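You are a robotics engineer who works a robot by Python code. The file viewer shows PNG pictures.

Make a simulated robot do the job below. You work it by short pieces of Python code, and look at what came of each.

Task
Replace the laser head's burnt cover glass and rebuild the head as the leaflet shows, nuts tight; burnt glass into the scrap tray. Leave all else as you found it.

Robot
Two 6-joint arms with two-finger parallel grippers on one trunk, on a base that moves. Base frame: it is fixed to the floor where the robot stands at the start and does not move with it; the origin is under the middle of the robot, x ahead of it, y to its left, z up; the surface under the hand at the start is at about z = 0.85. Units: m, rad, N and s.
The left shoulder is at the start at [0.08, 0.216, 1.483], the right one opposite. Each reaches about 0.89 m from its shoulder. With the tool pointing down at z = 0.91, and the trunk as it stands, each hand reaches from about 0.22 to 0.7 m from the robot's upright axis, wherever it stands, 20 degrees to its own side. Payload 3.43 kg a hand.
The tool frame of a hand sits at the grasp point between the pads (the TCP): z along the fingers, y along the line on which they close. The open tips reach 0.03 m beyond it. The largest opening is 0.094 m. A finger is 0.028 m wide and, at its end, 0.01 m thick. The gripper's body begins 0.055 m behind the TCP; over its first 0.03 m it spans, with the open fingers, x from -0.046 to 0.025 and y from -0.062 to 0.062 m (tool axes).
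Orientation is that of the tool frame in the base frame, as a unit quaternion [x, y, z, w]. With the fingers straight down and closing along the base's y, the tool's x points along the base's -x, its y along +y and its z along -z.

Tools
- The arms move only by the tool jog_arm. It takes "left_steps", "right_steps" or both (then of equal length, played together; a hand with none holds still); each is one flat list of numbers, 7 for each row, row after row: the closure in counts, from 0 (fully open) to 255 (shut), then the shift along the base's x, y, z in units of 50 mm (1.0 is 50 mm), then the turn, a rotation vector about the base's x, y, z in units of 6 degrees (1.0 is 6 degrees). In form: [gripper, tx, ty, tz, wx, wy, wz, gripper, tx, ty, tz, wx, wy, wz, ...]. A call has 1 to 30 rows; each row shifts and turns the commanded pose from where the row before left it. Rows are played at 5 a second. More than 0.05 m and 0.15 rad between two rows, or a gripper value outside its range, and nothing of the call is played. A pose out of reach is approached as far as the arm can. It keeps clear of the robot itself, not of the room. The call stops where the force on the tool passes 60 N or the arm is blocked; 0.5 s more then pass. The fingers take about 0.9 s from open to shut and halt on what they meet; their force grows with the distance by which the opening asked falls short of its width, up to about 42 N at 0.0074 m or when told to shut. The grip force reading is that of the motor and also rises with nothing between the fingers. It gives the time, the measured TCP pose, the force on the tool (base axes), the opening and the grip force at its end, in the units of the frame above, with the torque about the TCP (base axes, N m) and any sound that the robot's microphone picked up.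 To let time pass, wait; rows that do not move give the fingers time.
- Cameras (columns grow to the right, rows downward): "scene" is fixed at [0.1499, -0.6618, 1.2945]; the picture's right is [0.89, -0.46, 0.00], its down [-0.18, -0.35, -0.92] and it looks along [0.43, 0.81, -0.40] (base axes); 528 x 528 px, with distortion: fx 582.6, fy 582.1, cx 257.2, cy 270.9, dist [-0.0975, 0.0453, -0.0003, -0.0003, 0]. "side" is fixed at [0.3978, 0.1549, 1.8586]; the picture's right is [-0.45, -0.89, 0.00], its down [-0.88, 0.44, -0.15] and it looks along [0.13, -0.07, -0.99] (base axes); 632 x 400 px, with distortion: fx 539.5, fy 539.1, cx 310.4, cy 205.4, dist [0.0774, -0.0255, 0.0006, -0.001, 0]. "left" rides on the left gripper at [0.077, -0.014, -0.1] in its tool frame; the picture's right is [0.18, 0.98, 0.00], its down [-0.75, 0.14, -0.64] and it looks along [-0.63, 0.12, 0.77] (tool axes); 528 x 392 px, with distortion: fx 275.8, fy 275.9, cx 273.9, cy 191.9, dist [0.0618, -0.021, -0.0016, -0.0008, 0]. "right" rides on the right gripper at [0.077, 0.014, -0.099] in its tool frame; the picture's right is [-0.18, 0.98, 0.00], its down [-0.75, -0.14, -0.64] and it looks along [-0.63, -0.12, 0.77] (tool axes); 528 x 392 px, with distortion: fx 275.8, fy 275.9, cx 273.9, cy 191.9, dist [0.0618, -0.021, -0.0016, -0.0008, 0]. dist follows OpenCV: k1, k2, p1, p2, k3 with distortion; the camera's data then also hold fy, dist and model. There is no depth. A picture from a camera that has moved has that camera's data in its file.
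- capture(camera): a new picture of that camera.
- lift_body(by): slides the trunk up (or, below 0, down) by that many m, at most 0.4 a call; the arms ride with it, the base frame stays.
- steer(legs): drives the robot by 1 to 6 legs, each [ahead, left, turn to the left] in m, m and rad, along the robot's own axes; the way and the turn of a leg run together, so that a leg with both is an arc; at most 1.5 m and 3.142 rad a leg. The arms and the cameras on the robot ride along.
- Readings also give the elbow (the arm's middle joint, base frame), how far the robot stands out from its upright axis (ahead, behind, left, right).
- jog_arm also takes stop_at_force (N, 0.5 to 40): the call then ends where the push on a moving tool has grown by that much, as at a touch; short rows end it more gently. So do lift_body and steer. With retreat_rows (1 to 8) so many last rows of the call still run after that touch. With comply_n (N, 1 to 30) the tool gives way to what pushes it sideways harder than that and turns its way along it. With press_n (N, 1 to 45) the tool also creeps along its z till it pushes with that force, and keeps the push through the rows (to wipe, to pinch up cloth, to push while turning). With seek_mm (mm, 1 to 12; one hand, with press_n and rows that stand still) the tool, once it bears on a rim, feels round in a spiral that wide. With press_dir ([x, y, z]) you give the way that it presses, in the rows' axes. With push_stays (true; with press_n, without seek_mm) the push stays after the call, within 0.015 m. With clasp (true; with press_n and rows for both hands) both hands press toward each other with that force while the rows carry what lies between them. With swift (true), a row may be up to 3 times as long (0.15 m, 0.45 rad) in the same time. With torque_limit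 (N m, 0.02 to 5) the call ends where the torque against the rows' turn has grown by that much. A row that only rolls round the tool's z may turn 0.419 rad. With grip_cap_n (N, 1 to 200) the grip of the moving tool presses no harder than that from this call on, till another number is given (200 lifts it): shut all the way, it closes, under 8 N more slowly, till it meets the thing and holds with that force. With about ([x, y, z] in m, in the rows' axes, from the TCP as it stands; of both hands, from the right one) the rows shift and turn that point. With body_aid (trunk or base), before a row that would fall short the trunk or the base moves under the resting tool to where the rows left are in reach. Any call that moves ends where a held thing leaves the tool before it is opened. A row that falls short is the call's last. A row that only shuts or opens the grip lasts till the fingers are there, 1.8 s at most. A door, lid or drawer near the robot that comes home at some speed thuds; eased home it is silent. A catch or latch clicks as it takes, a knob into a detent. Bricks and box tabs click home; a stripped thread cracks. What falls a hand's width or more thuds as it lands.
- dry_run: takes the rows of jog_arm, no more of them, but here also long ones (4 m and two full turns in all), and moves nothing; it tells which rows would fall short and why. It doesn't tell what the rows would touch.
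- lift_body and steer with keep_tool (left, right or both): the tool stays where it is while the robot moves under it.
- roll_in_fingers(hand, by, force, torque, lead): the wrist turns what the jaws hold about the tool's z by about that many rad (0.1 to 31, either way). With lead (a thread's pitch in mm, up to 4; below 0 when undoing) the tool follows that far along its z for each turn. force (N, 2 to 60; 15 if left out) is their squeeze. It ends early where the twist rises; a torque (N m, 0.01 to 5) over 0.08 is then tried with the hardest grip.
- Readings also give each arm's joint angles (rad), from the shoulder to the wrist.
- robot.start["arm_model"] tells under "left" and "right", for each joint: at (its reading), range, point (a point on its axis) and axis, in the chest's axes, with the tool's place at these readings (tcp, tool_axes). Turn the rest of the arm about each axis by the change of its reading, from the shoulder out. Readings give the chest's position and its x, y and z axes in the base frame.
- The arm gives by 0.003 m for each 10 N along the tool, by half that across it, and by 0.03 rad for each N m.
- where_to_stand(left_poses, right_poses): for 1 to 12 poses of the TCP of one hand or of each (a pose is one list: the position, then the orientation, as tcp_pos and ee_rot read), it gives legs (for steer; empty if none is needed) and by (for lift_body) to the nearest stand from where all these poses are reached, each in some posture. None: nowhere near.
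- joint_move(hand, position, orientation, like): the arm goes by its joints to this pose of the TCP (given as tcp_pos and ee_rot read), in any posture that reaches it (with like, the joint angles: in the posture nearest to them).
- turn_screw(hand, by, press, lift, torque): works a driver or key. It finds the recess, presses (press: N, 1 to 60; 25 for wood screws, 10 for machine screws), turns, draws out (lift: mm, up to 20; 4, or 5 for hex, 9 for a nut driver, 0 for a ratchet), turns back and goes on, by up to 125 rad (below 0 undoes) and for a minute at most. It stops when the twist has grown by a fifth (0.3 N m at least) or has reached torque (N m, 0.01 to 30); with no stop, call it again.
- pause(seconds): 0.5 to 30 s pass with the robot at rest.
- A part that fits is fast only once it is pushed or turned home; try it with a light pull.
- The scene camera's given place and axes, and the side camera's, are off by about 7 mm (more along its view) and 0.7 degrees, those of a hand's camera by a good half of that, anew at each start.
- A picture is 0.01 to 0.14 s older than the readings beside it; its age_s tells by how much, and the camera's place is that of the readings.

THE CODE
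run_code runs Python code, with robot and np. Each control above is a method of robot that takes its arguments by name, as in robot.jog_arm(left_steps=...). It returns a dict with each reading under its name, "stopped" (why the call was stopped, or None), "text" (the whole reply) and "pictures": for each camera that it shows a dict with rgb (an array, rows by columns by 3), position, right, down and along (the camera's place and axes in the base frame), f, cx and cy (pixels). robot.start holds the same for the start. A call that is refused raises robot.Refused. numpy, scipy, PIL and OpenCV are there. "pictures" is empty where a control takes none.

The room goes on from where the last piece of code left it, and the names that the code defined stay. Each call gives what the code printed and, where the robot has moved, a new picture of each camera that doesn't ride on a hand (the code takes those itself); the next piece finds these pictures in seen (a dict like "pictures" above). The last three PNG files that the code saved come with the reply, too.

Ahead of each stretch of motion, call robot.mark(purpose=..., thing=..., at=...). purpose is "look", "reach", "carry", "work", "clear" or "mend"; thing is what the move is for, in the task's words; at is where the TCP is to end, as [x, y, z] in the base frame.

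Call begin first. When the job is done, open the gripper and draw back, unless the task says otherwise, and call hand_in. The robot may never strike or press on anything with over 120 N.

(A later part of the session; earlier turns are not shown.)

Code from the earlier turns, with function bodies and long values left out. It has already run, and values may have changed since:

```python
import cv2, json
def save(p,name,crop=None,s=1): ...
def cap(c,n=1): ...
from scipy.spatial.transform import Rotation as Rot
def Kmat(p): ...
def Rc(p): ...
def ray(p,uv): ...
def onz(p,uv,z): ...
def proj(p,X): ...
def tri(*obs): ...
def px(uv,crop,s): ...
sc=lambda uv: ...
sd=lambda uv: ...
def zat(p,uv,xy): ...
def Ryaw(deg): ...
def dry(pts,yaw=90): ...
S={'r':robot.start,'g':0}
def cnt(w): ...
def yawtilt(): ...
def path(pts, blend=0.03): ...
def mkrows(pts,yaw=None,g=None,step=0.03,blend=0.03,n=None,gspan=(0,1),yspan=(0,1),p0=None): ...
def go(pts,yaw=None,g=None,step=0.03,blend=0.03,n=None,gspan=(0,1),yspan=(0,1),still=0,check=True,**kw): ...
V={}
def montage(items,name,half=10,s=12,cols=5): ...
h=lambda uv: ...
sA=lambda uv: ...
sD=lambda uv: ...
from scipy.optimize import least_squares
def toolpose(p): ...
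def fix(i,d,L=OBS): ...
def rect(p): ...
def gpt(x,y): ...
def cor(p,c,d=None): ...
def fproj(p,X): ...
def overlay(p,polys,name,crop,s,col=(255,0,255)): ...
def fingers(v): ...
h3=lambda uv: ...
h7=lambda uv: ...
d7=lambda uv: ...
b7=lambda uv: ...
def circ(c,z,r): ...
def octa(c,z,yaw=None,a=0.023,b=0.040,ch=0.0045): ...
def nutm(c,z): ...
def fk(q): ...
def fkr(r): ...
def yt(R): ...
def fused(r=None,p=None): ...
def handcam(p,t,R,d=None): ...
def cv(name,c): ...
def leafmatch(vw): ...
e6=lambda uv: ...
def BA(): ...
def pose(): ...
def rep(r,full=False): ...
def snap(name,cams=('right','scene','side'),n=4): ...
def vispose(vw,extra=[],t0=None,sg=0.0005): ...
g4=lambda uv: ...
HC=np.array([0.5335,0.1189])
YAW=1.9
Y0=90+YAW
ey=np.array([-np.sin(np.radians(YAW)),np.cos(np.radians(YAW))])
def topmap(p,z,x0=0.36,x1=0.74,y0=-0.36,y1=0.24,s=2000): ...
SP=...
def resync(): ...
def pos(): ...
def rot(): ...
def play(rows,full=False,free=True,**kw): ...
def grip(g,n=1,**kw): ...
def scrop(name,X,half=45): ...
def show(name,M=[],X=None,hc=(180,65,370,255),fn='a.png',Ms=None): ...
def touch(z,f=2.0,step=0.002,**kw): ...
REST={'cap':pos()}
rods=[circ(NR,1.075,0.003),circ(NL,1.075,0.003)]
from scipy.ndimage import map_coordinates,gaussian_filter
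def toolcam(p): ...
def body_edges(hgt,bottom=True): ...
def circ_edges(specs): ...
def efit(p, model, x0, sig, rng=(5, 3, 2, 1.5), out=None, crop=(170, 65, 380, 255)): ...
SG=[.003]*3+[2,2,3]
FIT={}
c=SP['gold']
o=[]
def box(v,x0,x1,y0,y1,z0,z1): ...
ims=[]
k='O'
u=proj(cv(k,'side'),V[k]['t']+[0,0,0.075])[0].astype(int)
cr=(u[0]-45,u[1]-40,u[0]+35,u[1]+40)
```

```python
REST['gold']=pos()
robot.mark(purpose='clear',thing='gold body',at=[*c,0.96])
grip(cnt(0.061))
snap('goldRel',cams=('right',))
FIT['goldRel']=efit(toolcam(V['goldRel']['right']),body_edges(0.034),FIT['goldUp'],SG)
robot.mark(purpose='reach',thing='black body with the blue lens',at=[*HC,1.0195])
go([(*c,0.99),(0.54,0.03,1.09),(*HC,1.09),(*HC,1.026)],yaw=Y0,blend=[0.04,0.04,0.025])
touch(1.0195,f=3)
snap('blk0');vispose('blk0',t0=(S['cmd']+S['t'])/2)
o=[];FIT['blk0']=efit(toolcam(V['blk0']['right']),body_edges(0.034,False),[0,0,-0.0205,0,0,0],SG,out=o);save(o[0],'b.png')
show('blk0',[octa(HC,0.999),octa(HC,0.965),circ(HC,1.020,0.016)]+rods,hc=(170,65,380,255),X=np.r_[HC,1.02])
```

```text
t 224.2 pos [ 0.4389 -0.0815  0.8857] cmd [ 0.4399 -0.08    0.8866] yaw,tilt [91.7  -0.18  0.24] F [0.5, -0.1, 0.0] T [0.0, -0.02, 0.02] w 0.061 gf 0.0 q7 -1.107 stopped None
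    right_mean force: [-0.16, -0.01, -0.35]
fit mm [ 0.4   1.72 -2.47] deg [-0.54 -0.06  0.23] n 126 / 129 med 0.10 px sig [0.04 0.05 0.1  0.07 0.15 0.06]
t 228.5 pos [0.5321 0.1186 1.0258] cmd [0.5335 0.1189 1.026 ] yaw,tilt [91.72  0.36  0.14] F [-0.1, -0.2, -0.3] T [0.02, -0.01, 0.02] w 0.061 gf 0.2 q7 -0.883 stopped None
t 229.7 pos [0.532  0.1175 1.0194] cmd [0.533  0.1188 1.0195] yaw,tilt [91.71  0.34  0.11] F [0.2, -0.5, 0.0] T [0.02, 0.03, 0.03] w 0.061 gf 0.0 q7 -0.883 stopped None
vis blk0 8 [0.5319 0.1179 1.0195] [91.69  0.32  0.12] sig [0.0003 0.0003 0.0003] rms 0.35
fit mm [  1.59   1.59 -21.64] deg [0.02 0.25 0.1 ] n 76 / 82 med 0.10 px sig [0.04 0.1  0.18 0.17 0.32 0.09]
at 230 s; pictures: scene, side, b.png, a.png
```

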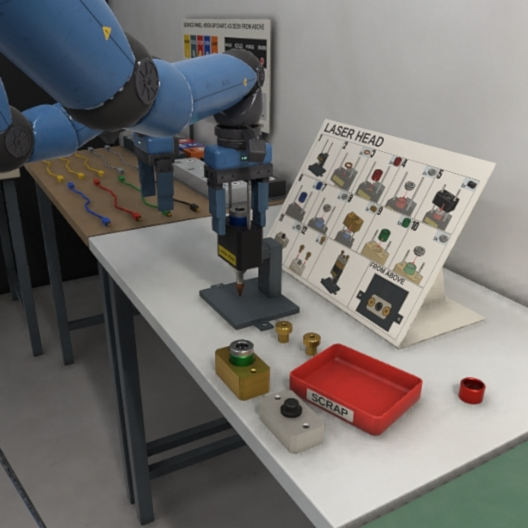

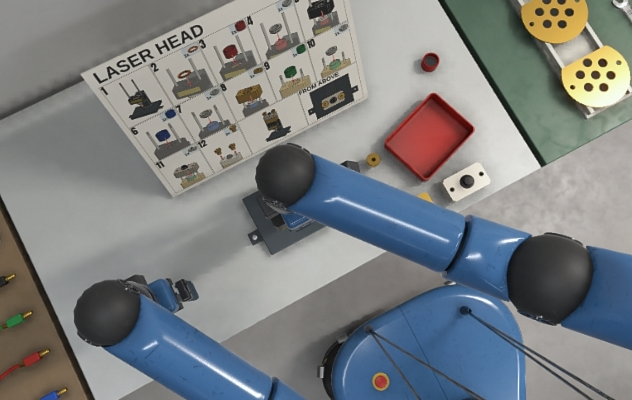

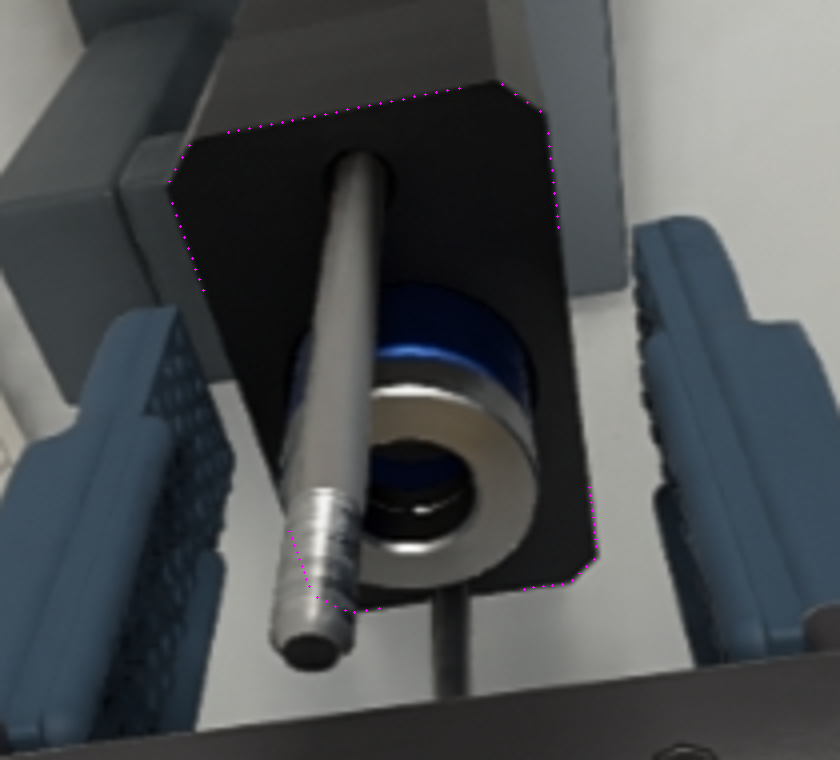

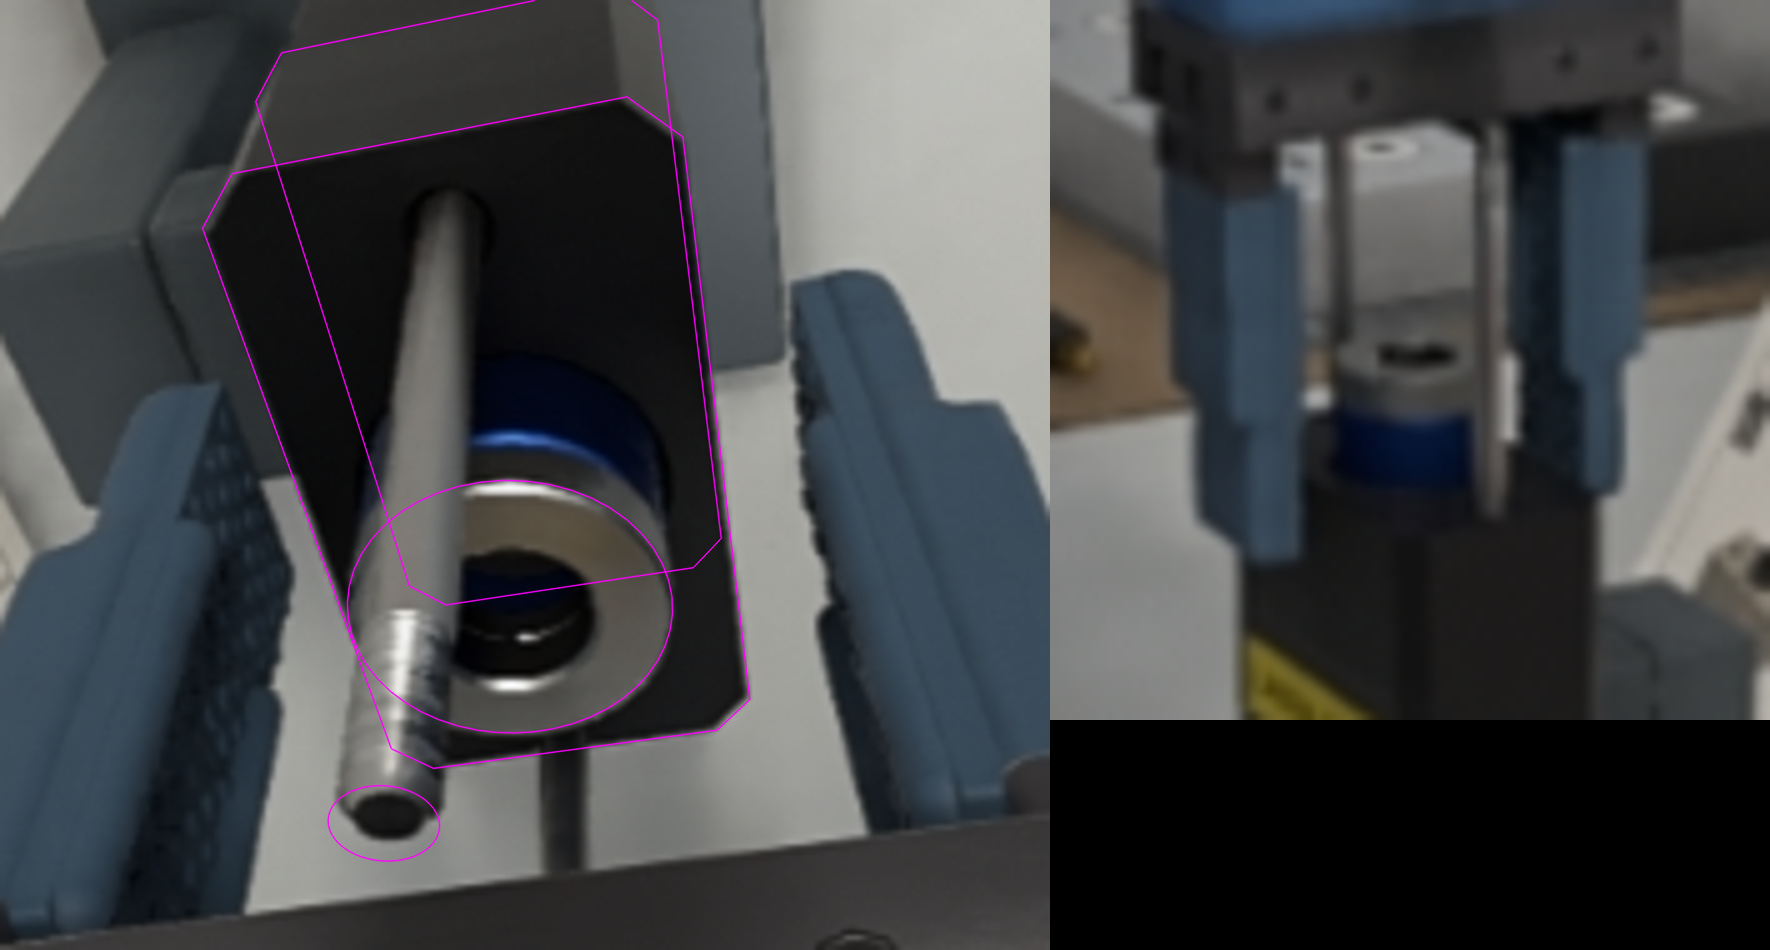

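```python
S['cmd']=V['blk0']['t2'].copy()
go([(0.5333,0.1191,1.0185)],g=cnt(0.055),n=2,free=False)
grip(255,grip_cap_n=30)
snap('blkG');FIT['blkG']=efit(toolcam(V['blkG']['right']),body_edges(0.034,False),[0,0,-0.0205,0,0,0],SG)
robot.mark(purpose='carry',thing='black body with the blue lens, to the table',at=[*SP['black'],0.904])
p=pos()
go([(p[0],p[1],1.138)],n=24,stop_at_force=12)
snap('blkUp');vispose('blkUp',t0=(S['cmd']+S['t'])/2)
FIT['blkUp']=efit(toolcam(V['blkUp']['right']),body_edges(0.034,False),[0,0,-0.0205,0,0,0],SG)
show('blkUp',[],hc=(170,45,380,235),X=np.r_[HC,1.09])
overlay(cv('blkUp','scene'),[],'b.png',(200,190,290,280),9)
```

```text
t 230.7 pos [0.5331 0.1204 1.0189] cmd [0.5333 0.1191 1.0185] yaw,tilt [91.71  0.34  0.12] F [0.6, -0.6, 0.5] T [0.0, 0.01, -0.03] w 0.0549 gf 0.1 q7 -0.881 stopped None
t 232.8 pos [0.5332 0.12   1.0193] cmd [0.5333 0.1191 1.0185] yaw,tilt [91.85  0.35  0.11] F [-2.3, 0.0, 0.9] T [-0.11, -0.02, -0.05] w 0.0459 gf 25.3 q7 -0.885 stopped None
    right_mean force: [-0.61, 0.25, 0.62]
fit mm [  0.22  -0.25 -20.68] deg [-0.15  0.55  0.22] n 75 / 82 med 0.10 px sig [0.06 0.1  0.18 0.17 0.35 0.13]
t 239.5 pos [0.5342 0.1199 1.1379] cmd [0.5333 0.1191 1.138 ] yaw,tilt [91.71  0.11  0.06] F [-0.4, 0.0, -3.3] T [-0.04, -0.03, -0.01] w 0.0459 gf 25.2 q7 -0.885 stopped None
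vis blkUp 18 [0.5346 0.1198 1.1381] [91.72  0.14  0.08] sig [0.0003 0.0003 0.0003] rms 0.30
fit mm [  0.28   0.01 -21.15] deg [0.23 0.45 0.18] n 82 / 82 med 0.10 px sig [0.05 0.09 0.19 0.16 0.26 0.09]
at 239 s; pictures: scene, side, a.png, b.png
```

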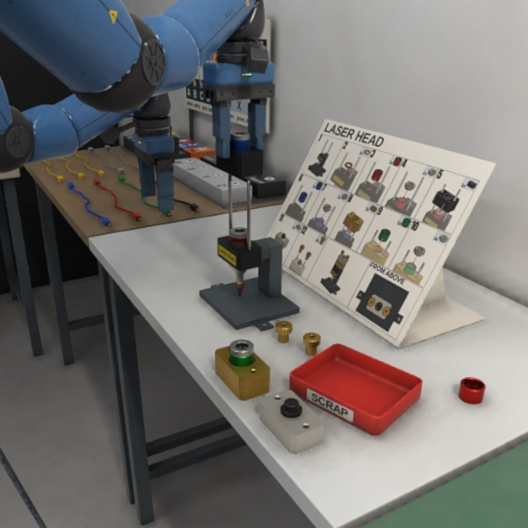

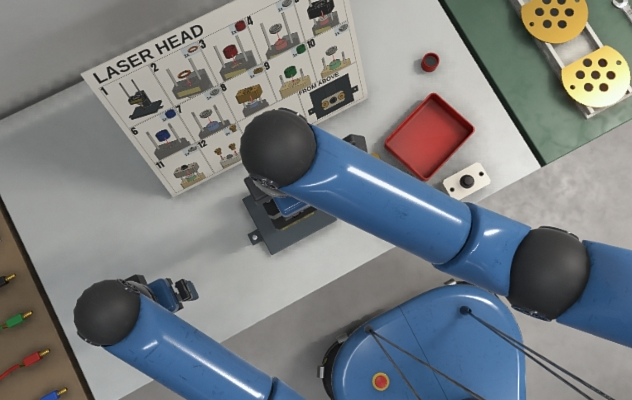

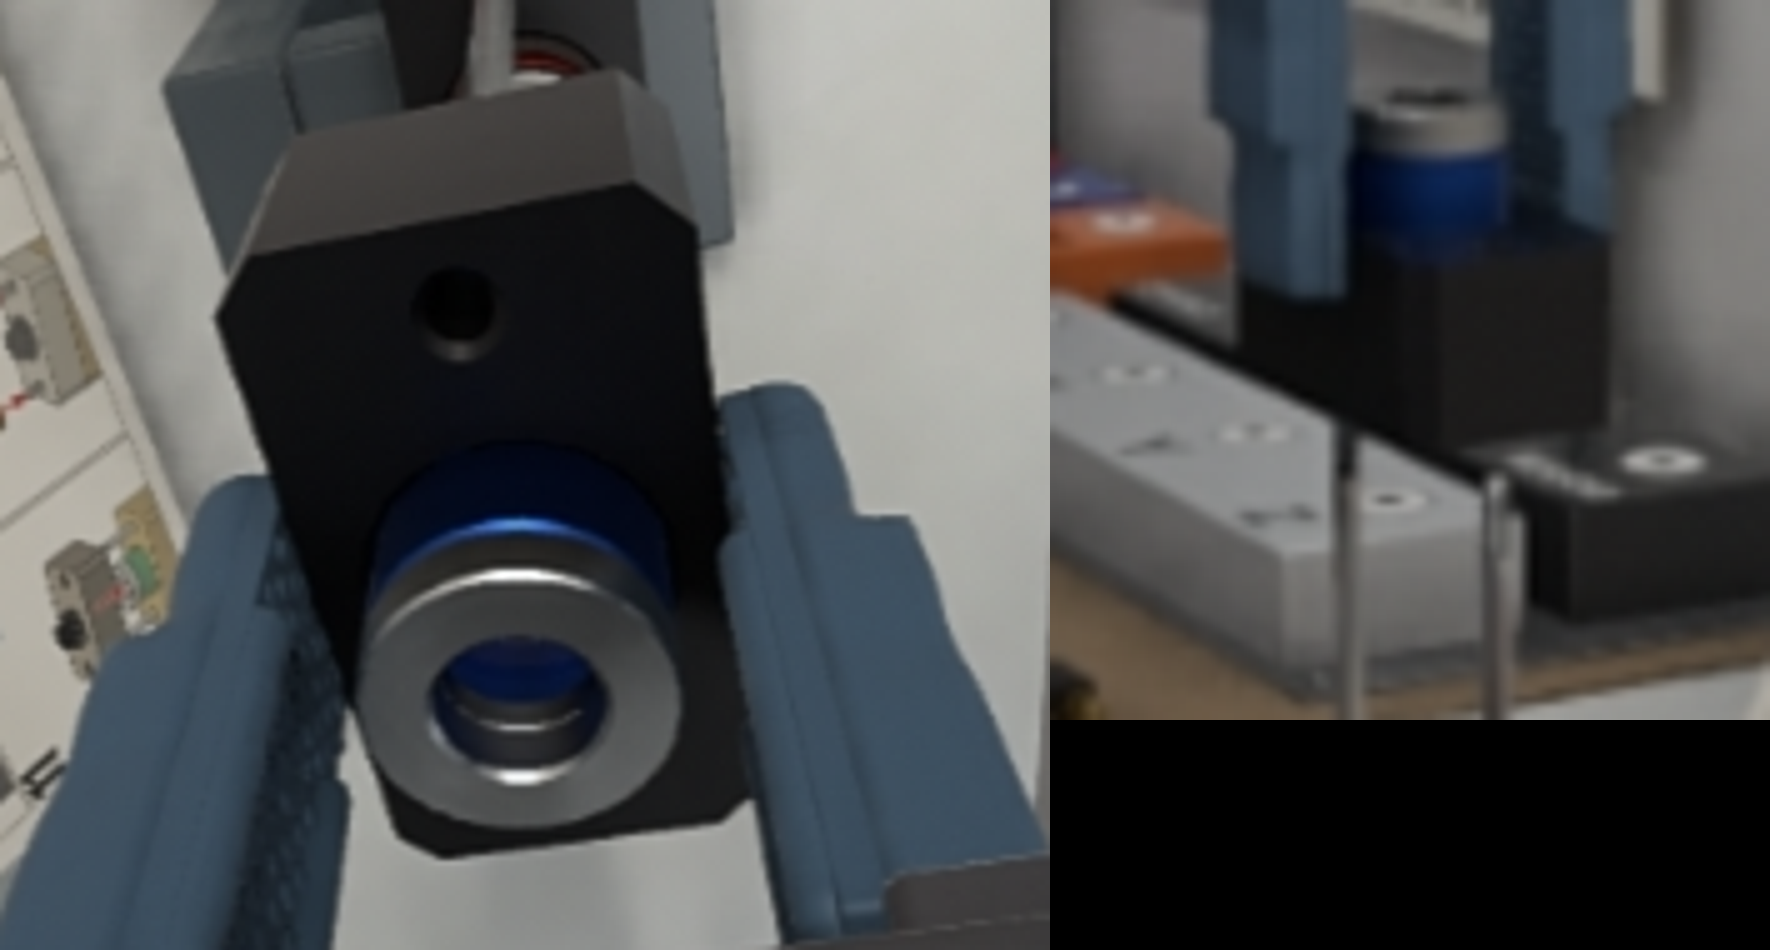

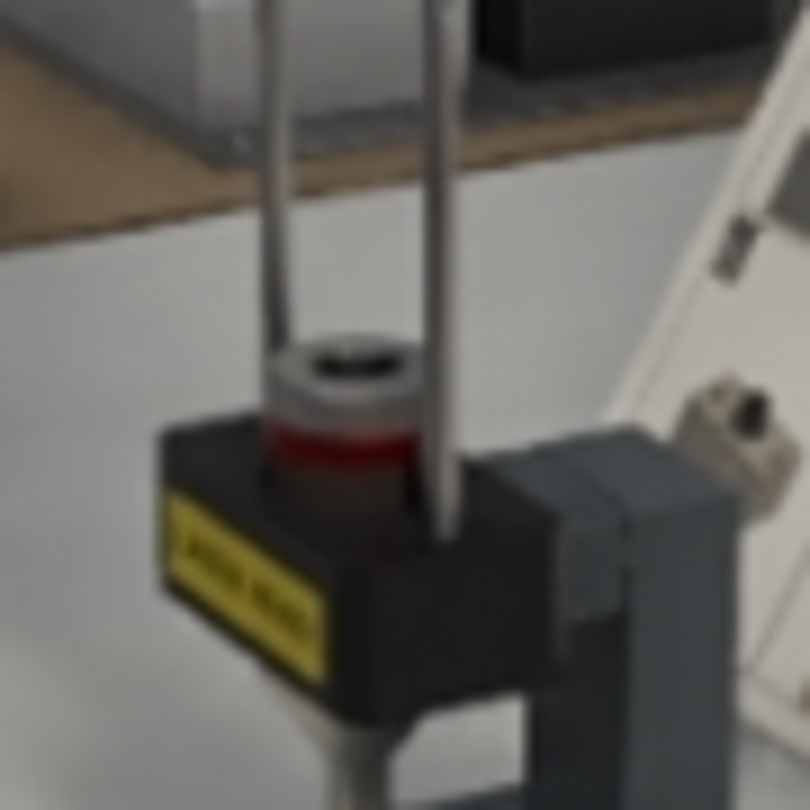

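```python
S['cmd']=(S['cmd']+V['blkUp']['t2'])/2
c=SP['black']=(0.44,0.018)
go([(0.587,0.0,1.135),(c[0],c[1],0.995),(*c,0.912)],blend=[0.04,0.045],step=0.025)
touch(0.900,f=2.5)
snap('blkT')
FIT['blkT']=efit(toolcam(V['blkT']['right']),body_edges(0.034,False),FIT['blkUp'],SG)
show('blkT',[],hc=(170,45,380,235))
M=[octa(HC,0.965),circ(HC,0.986,0.016),circ(HC,0.980,0.016),circ(HC,0.965,0.016)]
save(np.hstack([overlay(cv('blkUp','scene'),m,None,(210,215,275,275),12) for m in([],M)]).astype(float).__mul__(1.5).clip(0,255).astype(np.uint8),'b.png')
overlay(cv('blkT','side'),M[:2]+rods,'c.png',(255,170,325,240),12)
```

```text
t 244.2 pos [0.4401 0.0185 0.9118] cmd [0.44  0.018 0.912] yaw,tilt [91.77  0.14  0.01] F [0.0, -0.5, -2.3] T [-0.03, 0.05, -0.01] w 0.0459 gf 25.3 q7 -0.916 stopped None
t 246.0 pos [0.4406 0.0175 0.9033] cmd [0.44   0.0181 0.9   ] yaw,tilt [91.75  0.13  0.09] F [-0.2, -1.2, -2.1] T [0.01, 0.0, 0.0] w 0.0459 gf 24.6 q7 -0.918 stopped stopped in row 6 (right hand): the force on the tool changed by as much as was asked; the commanded pose now lies on the row's line, as far along as the tool got
    stopped in row 6 (right hand): the force on the tool changed by as much as was asked; the commanded pose now lies on the row's line, as far along as the tool got
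fit mm [  0.25  -0.15 -20.93] deg [0.2  0.4  0.16] n 81 / 82 med 0.08 px sig [0.05 0.08 0.16 0.15 0.26 0.08]
at 246 s; pictures: scene, side, a.png, b.png, c.png
```

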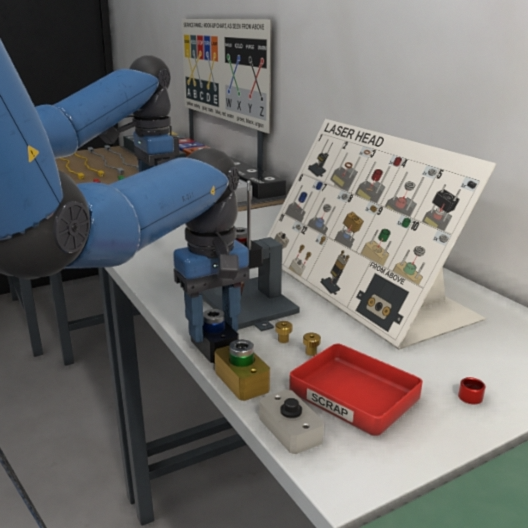

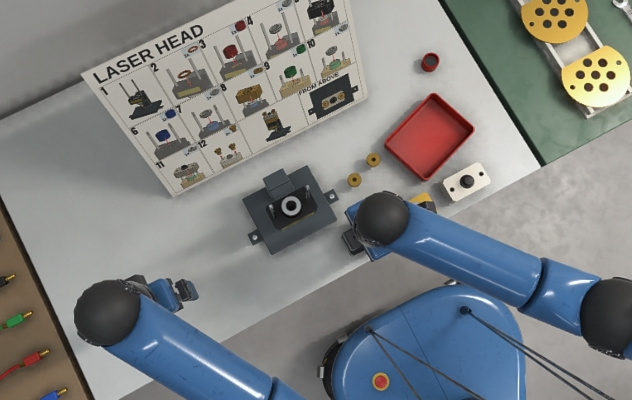

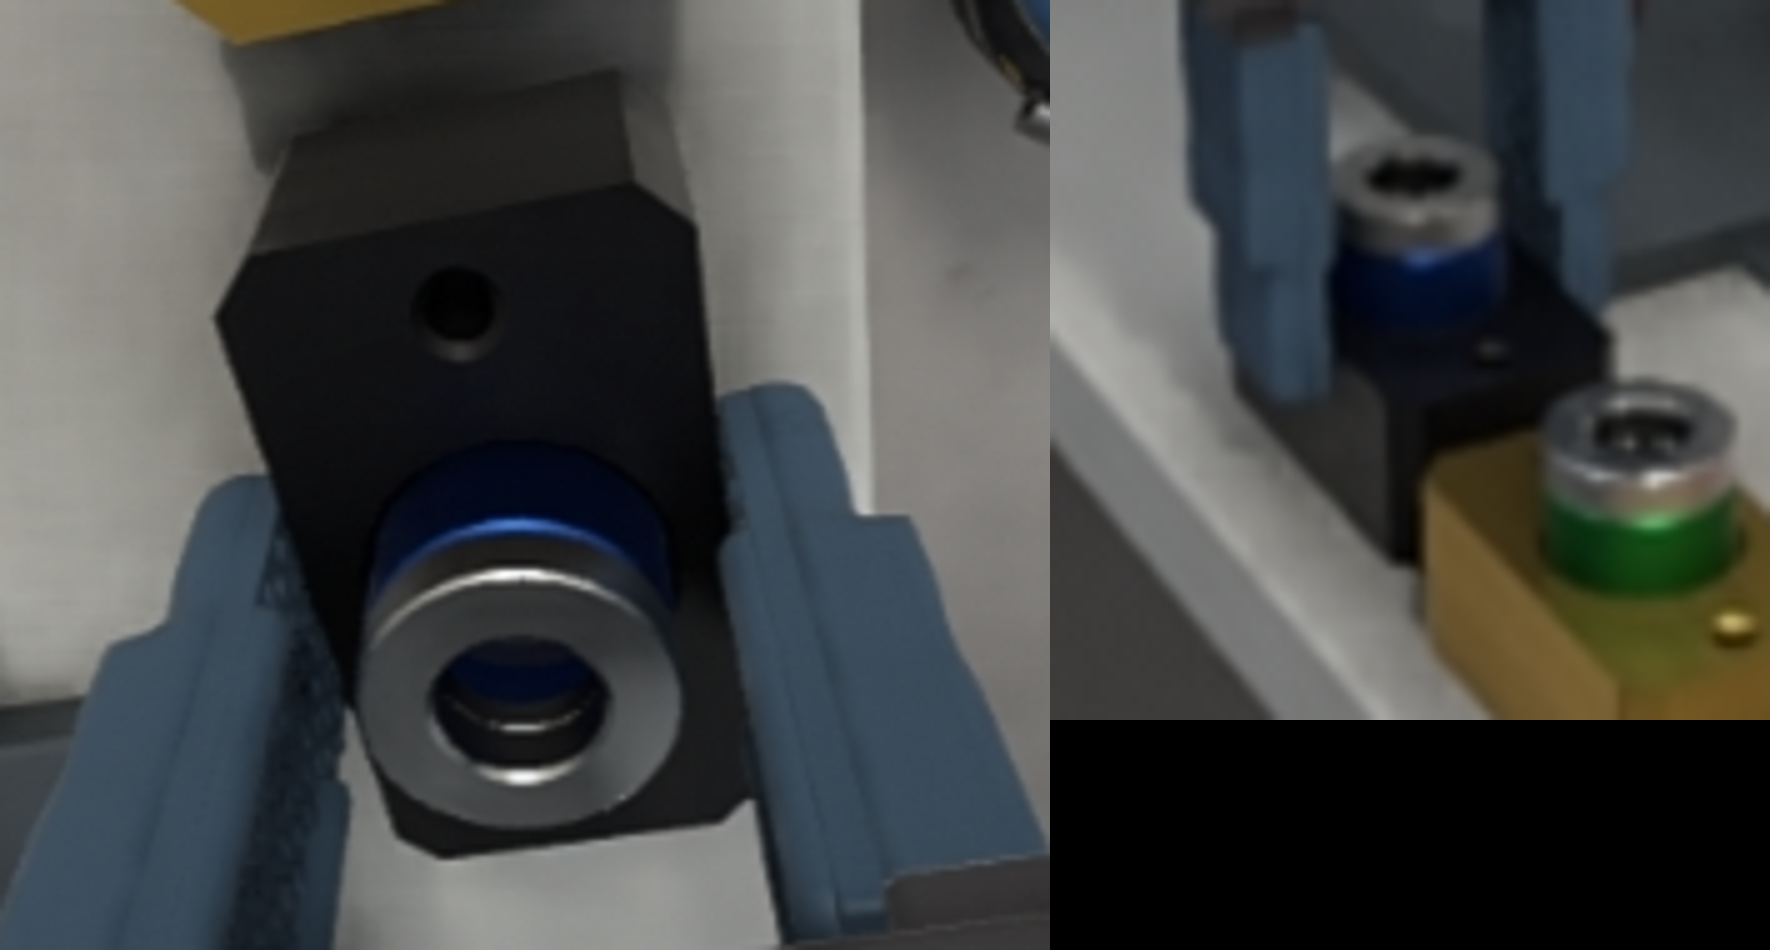

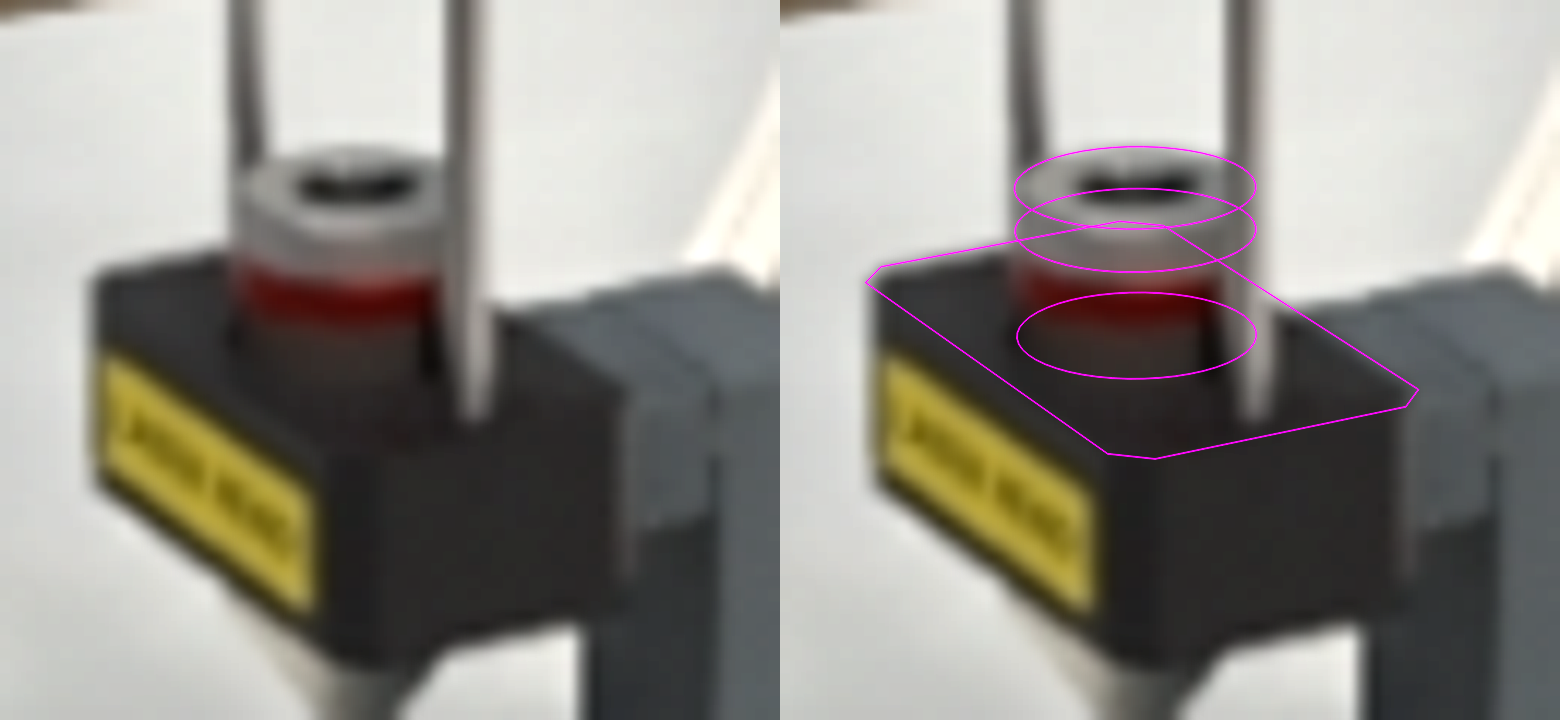

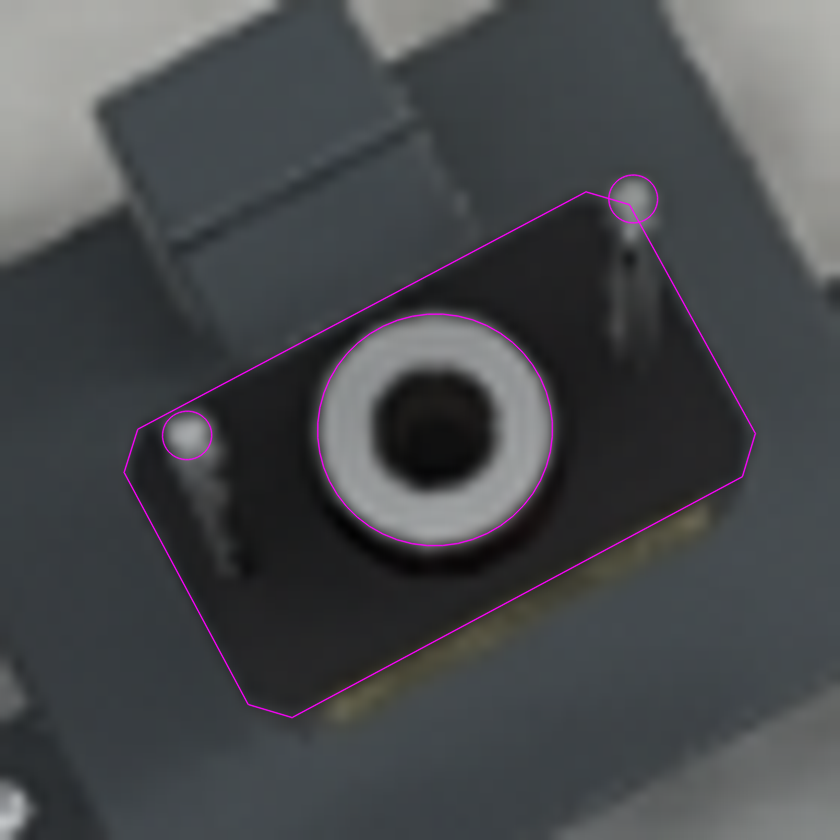

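```python
REST['black']=pos()
def Rt(az,th):
    a,t=np.radians([az,th]);z=np.array([np.sin(t)*np.cos(a),np.sin(t)*np.sin(a),-np.cos(t)]);x=np.array([np.cos(t)*np.cos(a),np.cos(t)*np.sin(a),np.sin(t)])
    return Rot.from_matrix(np.c_[x,np.cross(z,x),z])
VX=np.array([-0.0137,0,0.03]);TH=52
def tcpv(v,az,th=TH): return np.array(v)-Rt(az,th).apply(VX)
def fkh(q,hand,all=False):
    M=robot.start['arm_model'][hand];T=np.array([M['tcp'],M['point'][5]]);R=np.array(M['tool_axes']).T;E=np.array(M['point'][3])
    for i in range(6,-1,-1):
        ax=np.array(M['axis'][i])
        if not ax.any(): continue
        Q=Rot.from_rotvec(ax/np.linalg.norm(ax)*(q[i]-M['at'][i])).as_matrix();p=np.array(M['point'][i]);T=p+(T-p)@Q.T;R=Q@R
        if i<3:E=p+Q@(E-p)
    return (T[0],R,T[1],E) if all else (T[0],R)
CH=np.array([0.0014,-0.0595,1.4809])
def ik(hand,p,R,q0):
    f=lambda q:np.r_[fkh(q,hand)[0]+CH-p,0.2*(Rot.from_matrix(fkh(q,hand)[1])*R.inv()).as_rotvec(),q[2]]
    s=least_squares(f,q0);return s.x,np.linalg.norm(s.fun)
def traj(p0,pts,keys,n,blend=0.03):
    # keys: (fraction of the way, azimuth, lean, closure)
    D=path([p0]+list(pts),blend);s=np.r_[0,np.cumsum(np.linalg.norm(np.diff(D,axis=0),axis=1))]
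    t=(np.arange(n)+0.5)/n;v=np.minimum(1,np.minimum(t,1-t)/0.15);u=np.r_[0,np.cumsum(v)]/v.sum();K=np.array(keys,float)
    Q=np.stack([np.interp(u*s[-1],s,D[:,k]) for k in range(3)],1);A_=np.stack([np.interp(u,K[:,0],K[:,k]) for k in(1,2,3)],1)
    return [(Q[i],Rt(*A_[i,:2]),A_[i,2]) for i in range(1,n+1)]
def torows(p0,R0,T):
    rows=[]
    for p,R,g in T: rows.append([g,*((p-p0)/0.05),*((R*R0.inv()).as_rotvec()/np.radians(6))]);p0,R0=p,R
    a=np.array(rows);print('max step %.3f m, %.3f rad'%(np.linalg.norm(a[:,1:4],axis=1).max()*0.05,np.linalg.norm(a[:,4:],axis=1).max()*np.radians(6)))
    return rows
def chk(hand,T,q=None,every=3):
    q=np.array(S['r'][hand+'_joint angles']) if q is None else q
    for i,(p,R,g) in enumerate(T):
        q,e=ik(hand,p,R,q)
        if i%every==0 or i==len(T)-1: _,_,w,el=fkh(q,hand,True);print(i,p.round(3),q.round(2),'err %.4f'%e,'wrist',(w+CH).round(3),'elbow',(el+CH).round(3))
    return q
flat=lambda rows:[float(x) for r in rows for x in r]
AZR=90+YAW;AZL=-90+YAW
L={'cmd':np.array([0.4795,0.3751,0.9999]),'Rcmd':Rot.from_quat([0,1,0,0]),'g':0}
preL=tcpv((*(HC+0.055*ey),1.02),AZL);preR=tcpv((*(HC-0.085*ey),1.03),AZR)
TL=traj(L['cmd'],[(0.50,0.30,1.05),preL],[(0,-180,0,0),(0.85,AZL,TH*0.85,cnt(0.046)),(1,AZL,TH,cnt(0.046))],30,0.05)
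p1=np.r_[REST['black'][:2],0.955]
TR=traj(p1,[(0.445,0.0,1.03),preR],[(0,AZR+180,0,cnt(0.058)),(0.3,AZR+126,0,cnt(0.058)),(1,AZR,TH,cnt(0.046))],30,0.04)
rl=torows(L['cmd'],L['Rcmd'],TL);rr=torows(p1,rot(),TR)
qL=chk('left',TL);qR=chk('right',TR)
print('left');chk('left',[(tcpv((*HC,z),AZL),Rt(AZL,TH),0) for z in(0.98,1.04,1.095)]+[(tcpv((0.54,0.22,1.09),AZL),Rt(AZL,TH),0)],qL,1)
print('right');chk('right',[(tcpv((*HC,z),AZR),Rt(AZR,TH),0) for z in(0.967,1.04,1.095)]+[(tcpv(v,a),Rt(a,TH),0) for v,a in(((0.55,0.0,1.08),70),((0.555,-0.17,0.95),30),((0.555,-0.17,0.862),30),((0.685,-0.25,0.858),22))],qR,1)
```

```text
max step 0.008 m, 0.082 rad
max step 0.006 m, 0.133 rad
0 [0.48  0.374 1.   ] [ 0.5   0.3   0.    1.58 -0.   -1.88 -0.49] err 0.0000 wrist [0.48  0.374 1.205] elbow [0.205 0.224 1.145]
3 [0.483 0.364 1.008] [ 0.47  0.32 -0.    1.56 -0.02 -1.94 -0.34] err 0.0000 wrist [0.495 0.365 1.212] elbow [0.216 0.224 1.149]
6 [0.488 0.344 1.021] [ 0.43  0.38  0.    1.51 -0.01 -2.06 -0.08] err 0.0000 wrist [0.52  0.356 1.223] elbow [0.235 0.226 1.159]
9 [0.493 0.324 1.033] [ 0.41  0.44 -0.    1.45  0.05 -2.15  0.19] err 0.0000 wrist [0.54  0.354 1.23 ] elbow [0.252 0.23  1.168]
12 [0.499 0.303 1.042] [ 0.4   0.47  0.    1.39  0.18 -2.21  0.48] err 0.0000 wrist [0.553 0.357 1.232] elbow [0.263 0.234 1.176]
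15 [0.506 0.28  1.048] [ 0.41  0.49 -0.    1.36  0.35 -2.23  0.77] err 0.0000 wrist [0.556 0.362 1.228] elbow [0.267 0.236 1.178]
18 [0.512 0.257 1.05 ] [ 0.42  0.47 -0.    1.36  0.53 -2.19  1.05] err 0.0000 wrist [0.55  0.366 1.219] elbow [0.261 0.236 1.175]
21 [0.519 0.234 1.05 ] [ 0.43  0.42 -0.    1.4   0.7  -2.11  1.3 ] err 0.0000 wrist [0.533 0.365 1.206] elbow [0.245 0.232 1.165]
24 [0.525 0.211 1.049] [ 0.43  0.37 -0.    1.42  0.83 -2.01  1.46] err 0.0000 wrist [0.52  0.359 1.191] elbow [0.232 0.225 1.157]
27 [0.53  0.193 1.049] [ 0.42  0.37  0.    1.38  0.91 -1.98  1.47] err 0.0000 wrist [0.525 0.352 1.178] elbow [0.233 0.223 1.157]
29 [0.531 0.189 1.049] [ 0.41  0.37  0.    1.37  0.92 -1.98  1.48] err 0.0000 wrist [0.526 0.35  1.176] elbow [0.233 0.223 1.157]
0 [0.44  0.018 0.956] [-0.68  0.3   0.    1.43  0.   -1.73 -0.91] err 0.0000 wrist [0.44  0.018 1.161] elbow [ 0.193 -0.184  1.147]
3 [0.441 0.015 0.966] [-0.68  0.3  -0.    1.46  0.   -1.76 -0.71] err 0.0000 wrist [0.441 0.015 1.171] elbow [ 0.193 -0.185  1.146]
6 [0.442 0.011 0.985] [-0.67  0.3  -0.    1.52  0.   -1.82 -0.35] err 0.0000 wrist [0.442 0.011 1.19 ] elbow [ 0.194 -0.186  1.146]
9 [0.444 0.007 1.004] [-0.66  0.31  0.    1.57  0.   -1.88  0.01] err 0.0000 wrist [0.445 0.007 1.209] elbow [ 0.197 -0.185  1.148]
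12 [0.452 0.004 1.021] [-0.62  0.42 -0.    1.46  0.06 -2.02  0.37] err 0.0000 wrist [0.483 0.013 1.224] elbow [ 0.228 -0.17   1.165]
15 [0.466 0.005 1.034] [-0.55  0.51  0.    1.33  0.21 -2.08  0.72] err 0.0000 wrist [ 0.528 -0.001  1.23 ] elbow [ 0.259 -0.166  1.183]
18 [0.484 0.008 1.042] [-0.46  0.56 -0.    1.23  0.41 -2.04  1.06] err 0.0000 wrist [ 0.566 -0.033  1.226] elbow [ 0.281 -0.175  1.194]
21 [0.502 0.012 1.048] [-0.38  0.55 -0.    1.22  0.62 -1.94  1.38] err 0.0000 wrist [ 0.582 -0.075  1.216] elbow [ 0.286 -0.194  1.191]
24 [0.52  0.015 1.054] [-0.31  0.47 -0.    1.3   0.78 -1.76  1.67] err 0.0000 wrist [ 0.572 -0.117  1.202] elbow [ 0.269 -0.215  1.175]
27 [0.534 0.018 1.058] [-0.28  0.38  0.    1.4   0.86 -1.56  1.86] err 0.0000 wrist [ 0.548 -0.14   1.188] elbow [ 0.242 -0.228  1.158]
29 [0.537 0.019 1.059] [-0.28  0.36 -0.    1.43  0.87 -1.51  1.89] err 0.0000 wrist [ 0.542 -0.143  1.185] elbow [ 0.236 -0.231  1.155]
left
0 [0.533 0.134 1.009] [ 0.3   0.32 -0.    1.33  0.9  -1.83  1.46] err 0.0000 wrist [0.528 0.296 1.136] elbow [0.223 0.2   1.148]
1 [0.533 0.134 1.069] [ 0.3   0.33  0.    1.5   0.95 -1.94  1.62] err 0.0000 wrist [0.528 0.296 1.196] elbow [0.226 0.201 1.15 ]
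2 [0.533 0.134 1.124] [ 0.3   0.36  0.    1.63  1.01 -2.03  1.76] err 0.0000 wrist [0.528 0.296 1.251] elbow [0.236 0.204 1.155]
3 [0.539 0.235 1.119] [ 0.49  0.48 -0.    1.42  0.99 -2.13  1.57] err 0.0000 wrist [0.534 0.397 1.246] elbow [0.258 0.25  1.177]
right
0 [0.534 0.104 0.996] [-0.44  0.45  0.    1.08  0.88 -1.23  1.8 ] err 0.0000 wrist [ 0.539 -0.058  1.122] elbow [ 0.254 -0.193  1.171]
1 [0.534 0.104 1.069] [-0.44  0.44 -0.    1.33  0.83 -1.38  1.98] err 0.0000 wrist [ 0.539 -0.058  1.195] elbow [ 0.251 -0.194  1.169]
2 [0.534 0.104 1.124] [-0.44  0.47 -0.    1.46  0.81 -1.49  2.1 ] err 0.0000 wrist [ 0.539 -0.058  1.25 ] elbow [ 0.259 -0.191  1.175]
3 [ 0.545 -0.014  1.109] [-0.26  0.23  0.    1.77  0.71 -1.42  2.29] err 0.0000 wrist [ 0.49  -0.166  1.235] elbow [ 0.196 -0.245  1.137]
4 [ 0.542 -0.178  0.979] [-0.05 -0.1   0.    1.75  0.49 -0.86  2.5 ] err 0.0000 wrist [ 0.402 -0.258  1.105] elbow [ 0.083 -0.275  1.117]
5 [ 0.542 -0.178  0.891] [-0.05 -0.05 -0.    1.42  0.66 -0.62  2.28] err 0.0000 wrist [ 0.402 -0.258  1.017] elbow [ 0.099 -0.274  1.117]
6 [ 0.671 -0.256  0.887] [ 0.09  0.33 -0.    0.91  0.79 -0.53  2.12] err 0.0000 wrist [ 0.521 -0.316  1.013] elbow [ 0.234 -0.289  1.151]
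at 246 s; pictures: none, as the robot has not moved
```

```python
def Rt3(az,th,ro): return Rt(az,th)*Rot.from_euler('z',ro,degrees=True)
def traj(p0,pts,keys,n,blend=0.03):
    # keys: (fraction of the way, azimuth, lean, roll, closure)
    D=path([p0]+list(pts),blend);s=np.r_[0,np.cumsum(np.linalg.norm(np.diff(D,axis=0),axis=1))]
    t=(np.arange(n)+0.5)/n;v=np.minimum(1,np.minimum(t,1-t)/0.15);u=np.r_[0,np.cumsum(v)]/v.sum();K=np.array(keys,float)
    Q=np.stack([np.interp(u*s[-1],s,D[:,k]) for k in range(3)],1);A_=np.stack([np.interp(u,K[:,0],K[:,k]) for k in(1,2,3,4)],1)
    return [(Q[i],Rt3(*A_[i,:3]),A_[i,3]) for i in range(1,n+1)]
AZL=-75;dL=-np.array([np.cos(np.radians(AZL)),np.sin(np.radians(AZL))])
preL=tcpv((*(HC+0.05*dL),1.015),AZL)
TL=traj(L['cmd'],[(0.492,0.28,1.04),preL],[(0,AZL,0,AZL+180,0),(0.9,AZL,TH,0,cnt(0.046)),(1,AZL,TH,0,cnt(0.046))],30,0.05)
p0=pos();g=cnt(0.058)
T0=[(p0+[0,0,dz],Rt3(AZR,0,-180),g) for dz in(0.005,0.018,0.036)]
D=path([T0[-1][0],(0.44,0.018,1.025),preR],0.05);s=np.r_[0,np.cumsum(np.linalg.norm(np.diff(D,axis=0),axis=1))]
n=27;vv=np.interp(np.arange(n),[0,6,22,26],[2.2,1,0.8,0.2]);u=np.cumsum(vv)/vv.sum();w=np.interp(np.arange(n),[0,2,24,26],[0.4,1,1,0.4]);w=np.cumsum(w)/w.sum()
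TR=T0+[(np.array([np.interp(u[i]*s[-1],s,D[:,k]) for k in range(3)]),Rt3(AZR,TH*np.clip((w[i]-0.12)/0.88,0,1),-180*(1-w[i])),g+(cnt(0.046)-g)*w[i]) for i in range(n)]
rl=torows(L['cmd'],L['Rcmd'],TL);rr=torows(p0,rot(),TR)
qL=chk('left',TL);qR=chk('right',TR)
chk('left',[(tcpv((*HC,z),AZL),Rt(AZL,TH),0) for z in(0.98,1.04,1.095)]+[(tcpv((0.51,0.22,1.085),-55),Rt(-55,TH),0)],qL,1)
print(robot.dry_run(left_steps=flat(rl),right_steps=flat(rr))['text'])
```

```text
max step 0.008 m, 0.089 rad
max step 0.018 m, 0.131 rad
0 [0.48  0.374 1.   ] [ 0.5   0.29 -0.    1.58  0.   -1.88 -0.49] err 0.0000 wrist [0.479 0.375 1.205] elbow [0.204 0.224 1.145]
3 [0.481 0.362 1.005] [ 0.51  0.29 -0.    1.6   0.07 -1.91 -0.34] err 0.0000 wrist [0.477 0.376 1.21 ] elbow [0.204 0.224 1.145]
6 [0.484 0.34  1.015] [ 0.51  0.29  0.    1.62  0.2  -1.95 -0.06] err 0.0000 wrist [0.474 0.377 1.216] elbow [0.203 0.224 1.145]
9 [0.487 0.318 1.024] [ 0.52  0.29 -0.    1.64  0.32 -1.98  0.22] err 0.0000 wrist [0.471 0.378 1.219] elbow [0.201 0.224 1.144]
12 [0.491 0.296 1.031] [ 0.52  0.28 -0.    1.64  0.45 -2.    0.51] err 0.0000 wrist [0.469 0.378 1.218] elbow [0.199 0.223 1.143]
15 [0.495 0.273 1.037] [ 0.52  0.27 -0.    1.64  0.58 -1.99  0.8 ] err 0.0000 wrist [0.467 0.375 1.212] elbow [0.196 0.221 1.142]
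18 [0.5   0.25  1.041] [ 0.51  0.26 -0.    1.62  0.7  -1.97  1.08] err 0.0000 wrist [0.467 0.372 1.202] elbow [0.193 0.219 1.14 ]
21 [0.505 0.227 1.042] [ 0.5   0.25  0.    1.6   0.82 -1.93  1.34] err 0.0000 wrist [0.468 0.366 1.188] elbow [0.19  0.215 1.139]
24 [0.511 0.203 1.043] [ 0.48  0.23 -0.    1.56  0.93 -1.88  1.6 ] err 0.0000 wrist [0.47  0.358 1.171] elbow [0.188 0.211 1.137]
27 [0.516 0.185 1.044] [ 0.44  0.22  0.    1.57  0.94 -1.85  1.64] err 0.0000 wrist [0.474 0.341 1.17 ] elbow [0.186 0.206 1.136]
29 [0.517 0.182 1.044] [ 0.43  0.22  0.    1.57  0.94 -1.84  1.65] err 0.0000 wrist [0.475 0.338 1.171] elbow [0.186 0.205 1.136]
0 [0.44  0.018 0.908] [-0.69  0.31 -0.    1.27  0.   -1.58 -0.92] err 0.0000 wrist [0.44  0.018 1.113] elbow [ 0.194 -0.183  1.147]
3 [0.44  0.018 0.954] [-0.69  0.3  -0.    1.42  0.   -1.72 -0.87] err 0.0000 wrist [0.44  0.018 1.159] elbow [ 0.193 -0.184  1.146]
6 [0.44  0.018 0.989] [-0.68  0.31 -0.    1.52  0.   -1.83 -0.53] err 0.0000 wrist [0.44  0.017 1.194] elbow [ 0.195 -0.182  1.148]
9 [0.447 0.018 1.011] [-0.63  0.3   0.    1.61  0.11 -1.83 -0.18] err 0.0000 wrist [ 0.448 -0.008  1.215] elbow [ 0.196 -0.192  1.146]
12 [0.459 0.018 1.026] [-0.57  0.3   0.    1.64  0.22 -1.8   0.17] err 0.0000 wrist [ 0.461 -0.032  1.225] elbow [ 0.2   -0.199  1.145]
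15 [0.474 0.018 1.036] [-0.51  0.3  -0.    1.64  0.34 -1.76  0.5 ] err 0.0000 wrist [ 0.477 -0.056  1.227] elbow [ 0.206 -0.206  1.146]
18 [0.49  0.018 1.043] [-0.44  0.31 -0.    1.61  0.45 -1.7   0.83] err 0.0000 wrist [ 0.494 -0.079  1.223] elbow [ 0.213 -0.212  1.148]
21 [0.506 0.019 1.048] [-0.39  0.32  0.    1.57  0.58 -1.64  1.16] err 0.0000 wrist [ 0.51  -0.1    1.216] elbow [ 0.221 -0.218  1.149]
24 [0.521 0.019 1.054] [-0.34  0.34 -0.    1.51  0.7  -1.58  1.47] err 0.0000 wrist [ 0.526 -0.119  1.205] elbow [ 0.228 -0.224  1.152]
27 [0.533 0.019 1.058] [-0.29  0.35  0.    1.45  0.82 -1.53  1.78] err 0.0000 wrist [ 0.539 -0.137  1.191] elbow [ 0.235 -0.229  1.154]
29 [0.537 0.019 1.059] [-0.28  0.36  0.    1.43  0.87 -1.51  1.89] err 0.0000 wrist [ 0.542 -0.143  1.185] elbow [ 0.236 -0.231  1.155]
0 [0.53  0.134 1.009] [ 0.32  0.2  -0.    1.49  0.91 -1.69  1.63] err 0.0000 wrist [0.488 0.29  1.136] elbow [0.184 0.19  1.133]
1 [0.53  0.134 1.069] [ 0.32  0.22  0.    1.66  0.94 -1.8   1.78] err 0.0000 wrist [0.488 0.29  1.196] elbow [0.189 0.192 1.135]
2 [0.53  0.134 1.124] [ 0.32  0.26 -0.    1.78  0.98 -1.89  1.92] err 0.0000 wrist [0.488 0.29  1.251] elbow [0.203 0.196 1.14 ]
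3 [0.501 0.232 1.114] [ 0.57  0.15  0.    1.9   0.95 -1.83  1.98] err 0.0000 wrist [0.409 0.365 1.241] elbow [0.156 0.204 1.128]
every row is in reach
at 246 s; pictures: scene, side
```

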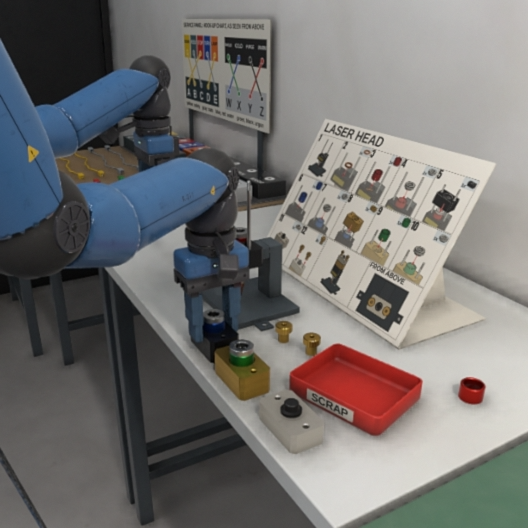

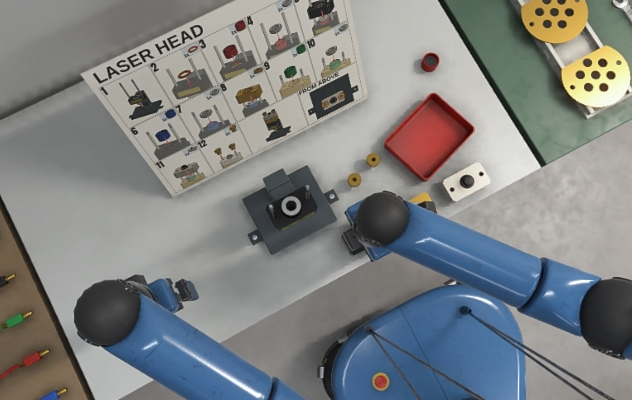

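```python
robot.mark(purpose='clear',thing='black body',at=[*SP['black'],0.96])
grip(cnt(0.058))
snap('blkRel',cams=('right','left'))
FIT['blkRel']=efit(toolcam(V['blkRel']['right']),body_edges(0.034,False),FIT['blkUp'],SG)
robot.mark(purpose='reach',thing='ring on the burnt cover glass (left hand), burnt cover glass (right hand)',at=[float(x) for x in tcpv((*HC,0.98),AZL)])
def ladv(rows):
    for row in rows:
        L['cmd']=L['cmd']+np.array(row[1:4])*0.05;L['Rcmd']=Rot.from_rotvec(np.array(row[4:7])*np.radians(6))*L['Rcmd']
    L['g']=rows[-1][0]
play(rr,left_steps=flat(rl));ladv(rl)
ALL=('right','left','scene','side')
snap('pre',cams=ALL);V['pre']['r']=S['r']
print(S['r']['left_tcp_pos'],L['cmd'],(Rot.from_quat(S['r']['left_ee_rot'])*L['Rcmd'].inv()).as_rotvec(degrees=True),S['r']['left_contact_force'],S['r']['left_width'])
save(V['pre']['left'],'a.png',s=3);save(V['pre']['right'],'b.png',s=3)
```

```text
t 246.7 pos [0.4407 0.018  0.9032] cmd [0.44   0.0181 0.9033] yaw,tilt [91.78  0.18  0.07] F [-1.2, 0.5, 0.1] T [-0.03, -0.01, -0.01] w 0.058 gf 0.0 q7 -0.916 stopped None
    right_mean force: [0.43, -0.62, -0.18]
fit mm [  0.78  -0.47 -20.68] deg [ 0.18  0.41 -0.  ] n 82 / 82 med 0.10 px sig [0.04 0.08 0.16 0.15 0.26 0.08]
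t 253.2 pos [0.5372 0.0181 1.0599] cmd [0.5368 0.0187 1.0593] yaw,tilt [-88.21  -1.62  45.12] F [0.4, -0.5, 0.6] T [-0.02, -0.04, 0.02] w 0.0461 gf 0.1 q7 1.887 stopped None
    left joints allow a turn about the tool's z of: [4.538, -1.222]
[0.5166, 0.1825, 1.0447] [0.5166 0.1819 1.0443] [-0.0044 -0.2218 -0.0643] [0.1, 0.8, 1.2] 0.046
at 253 s; pictures: scene, side, a.png, b.png
```

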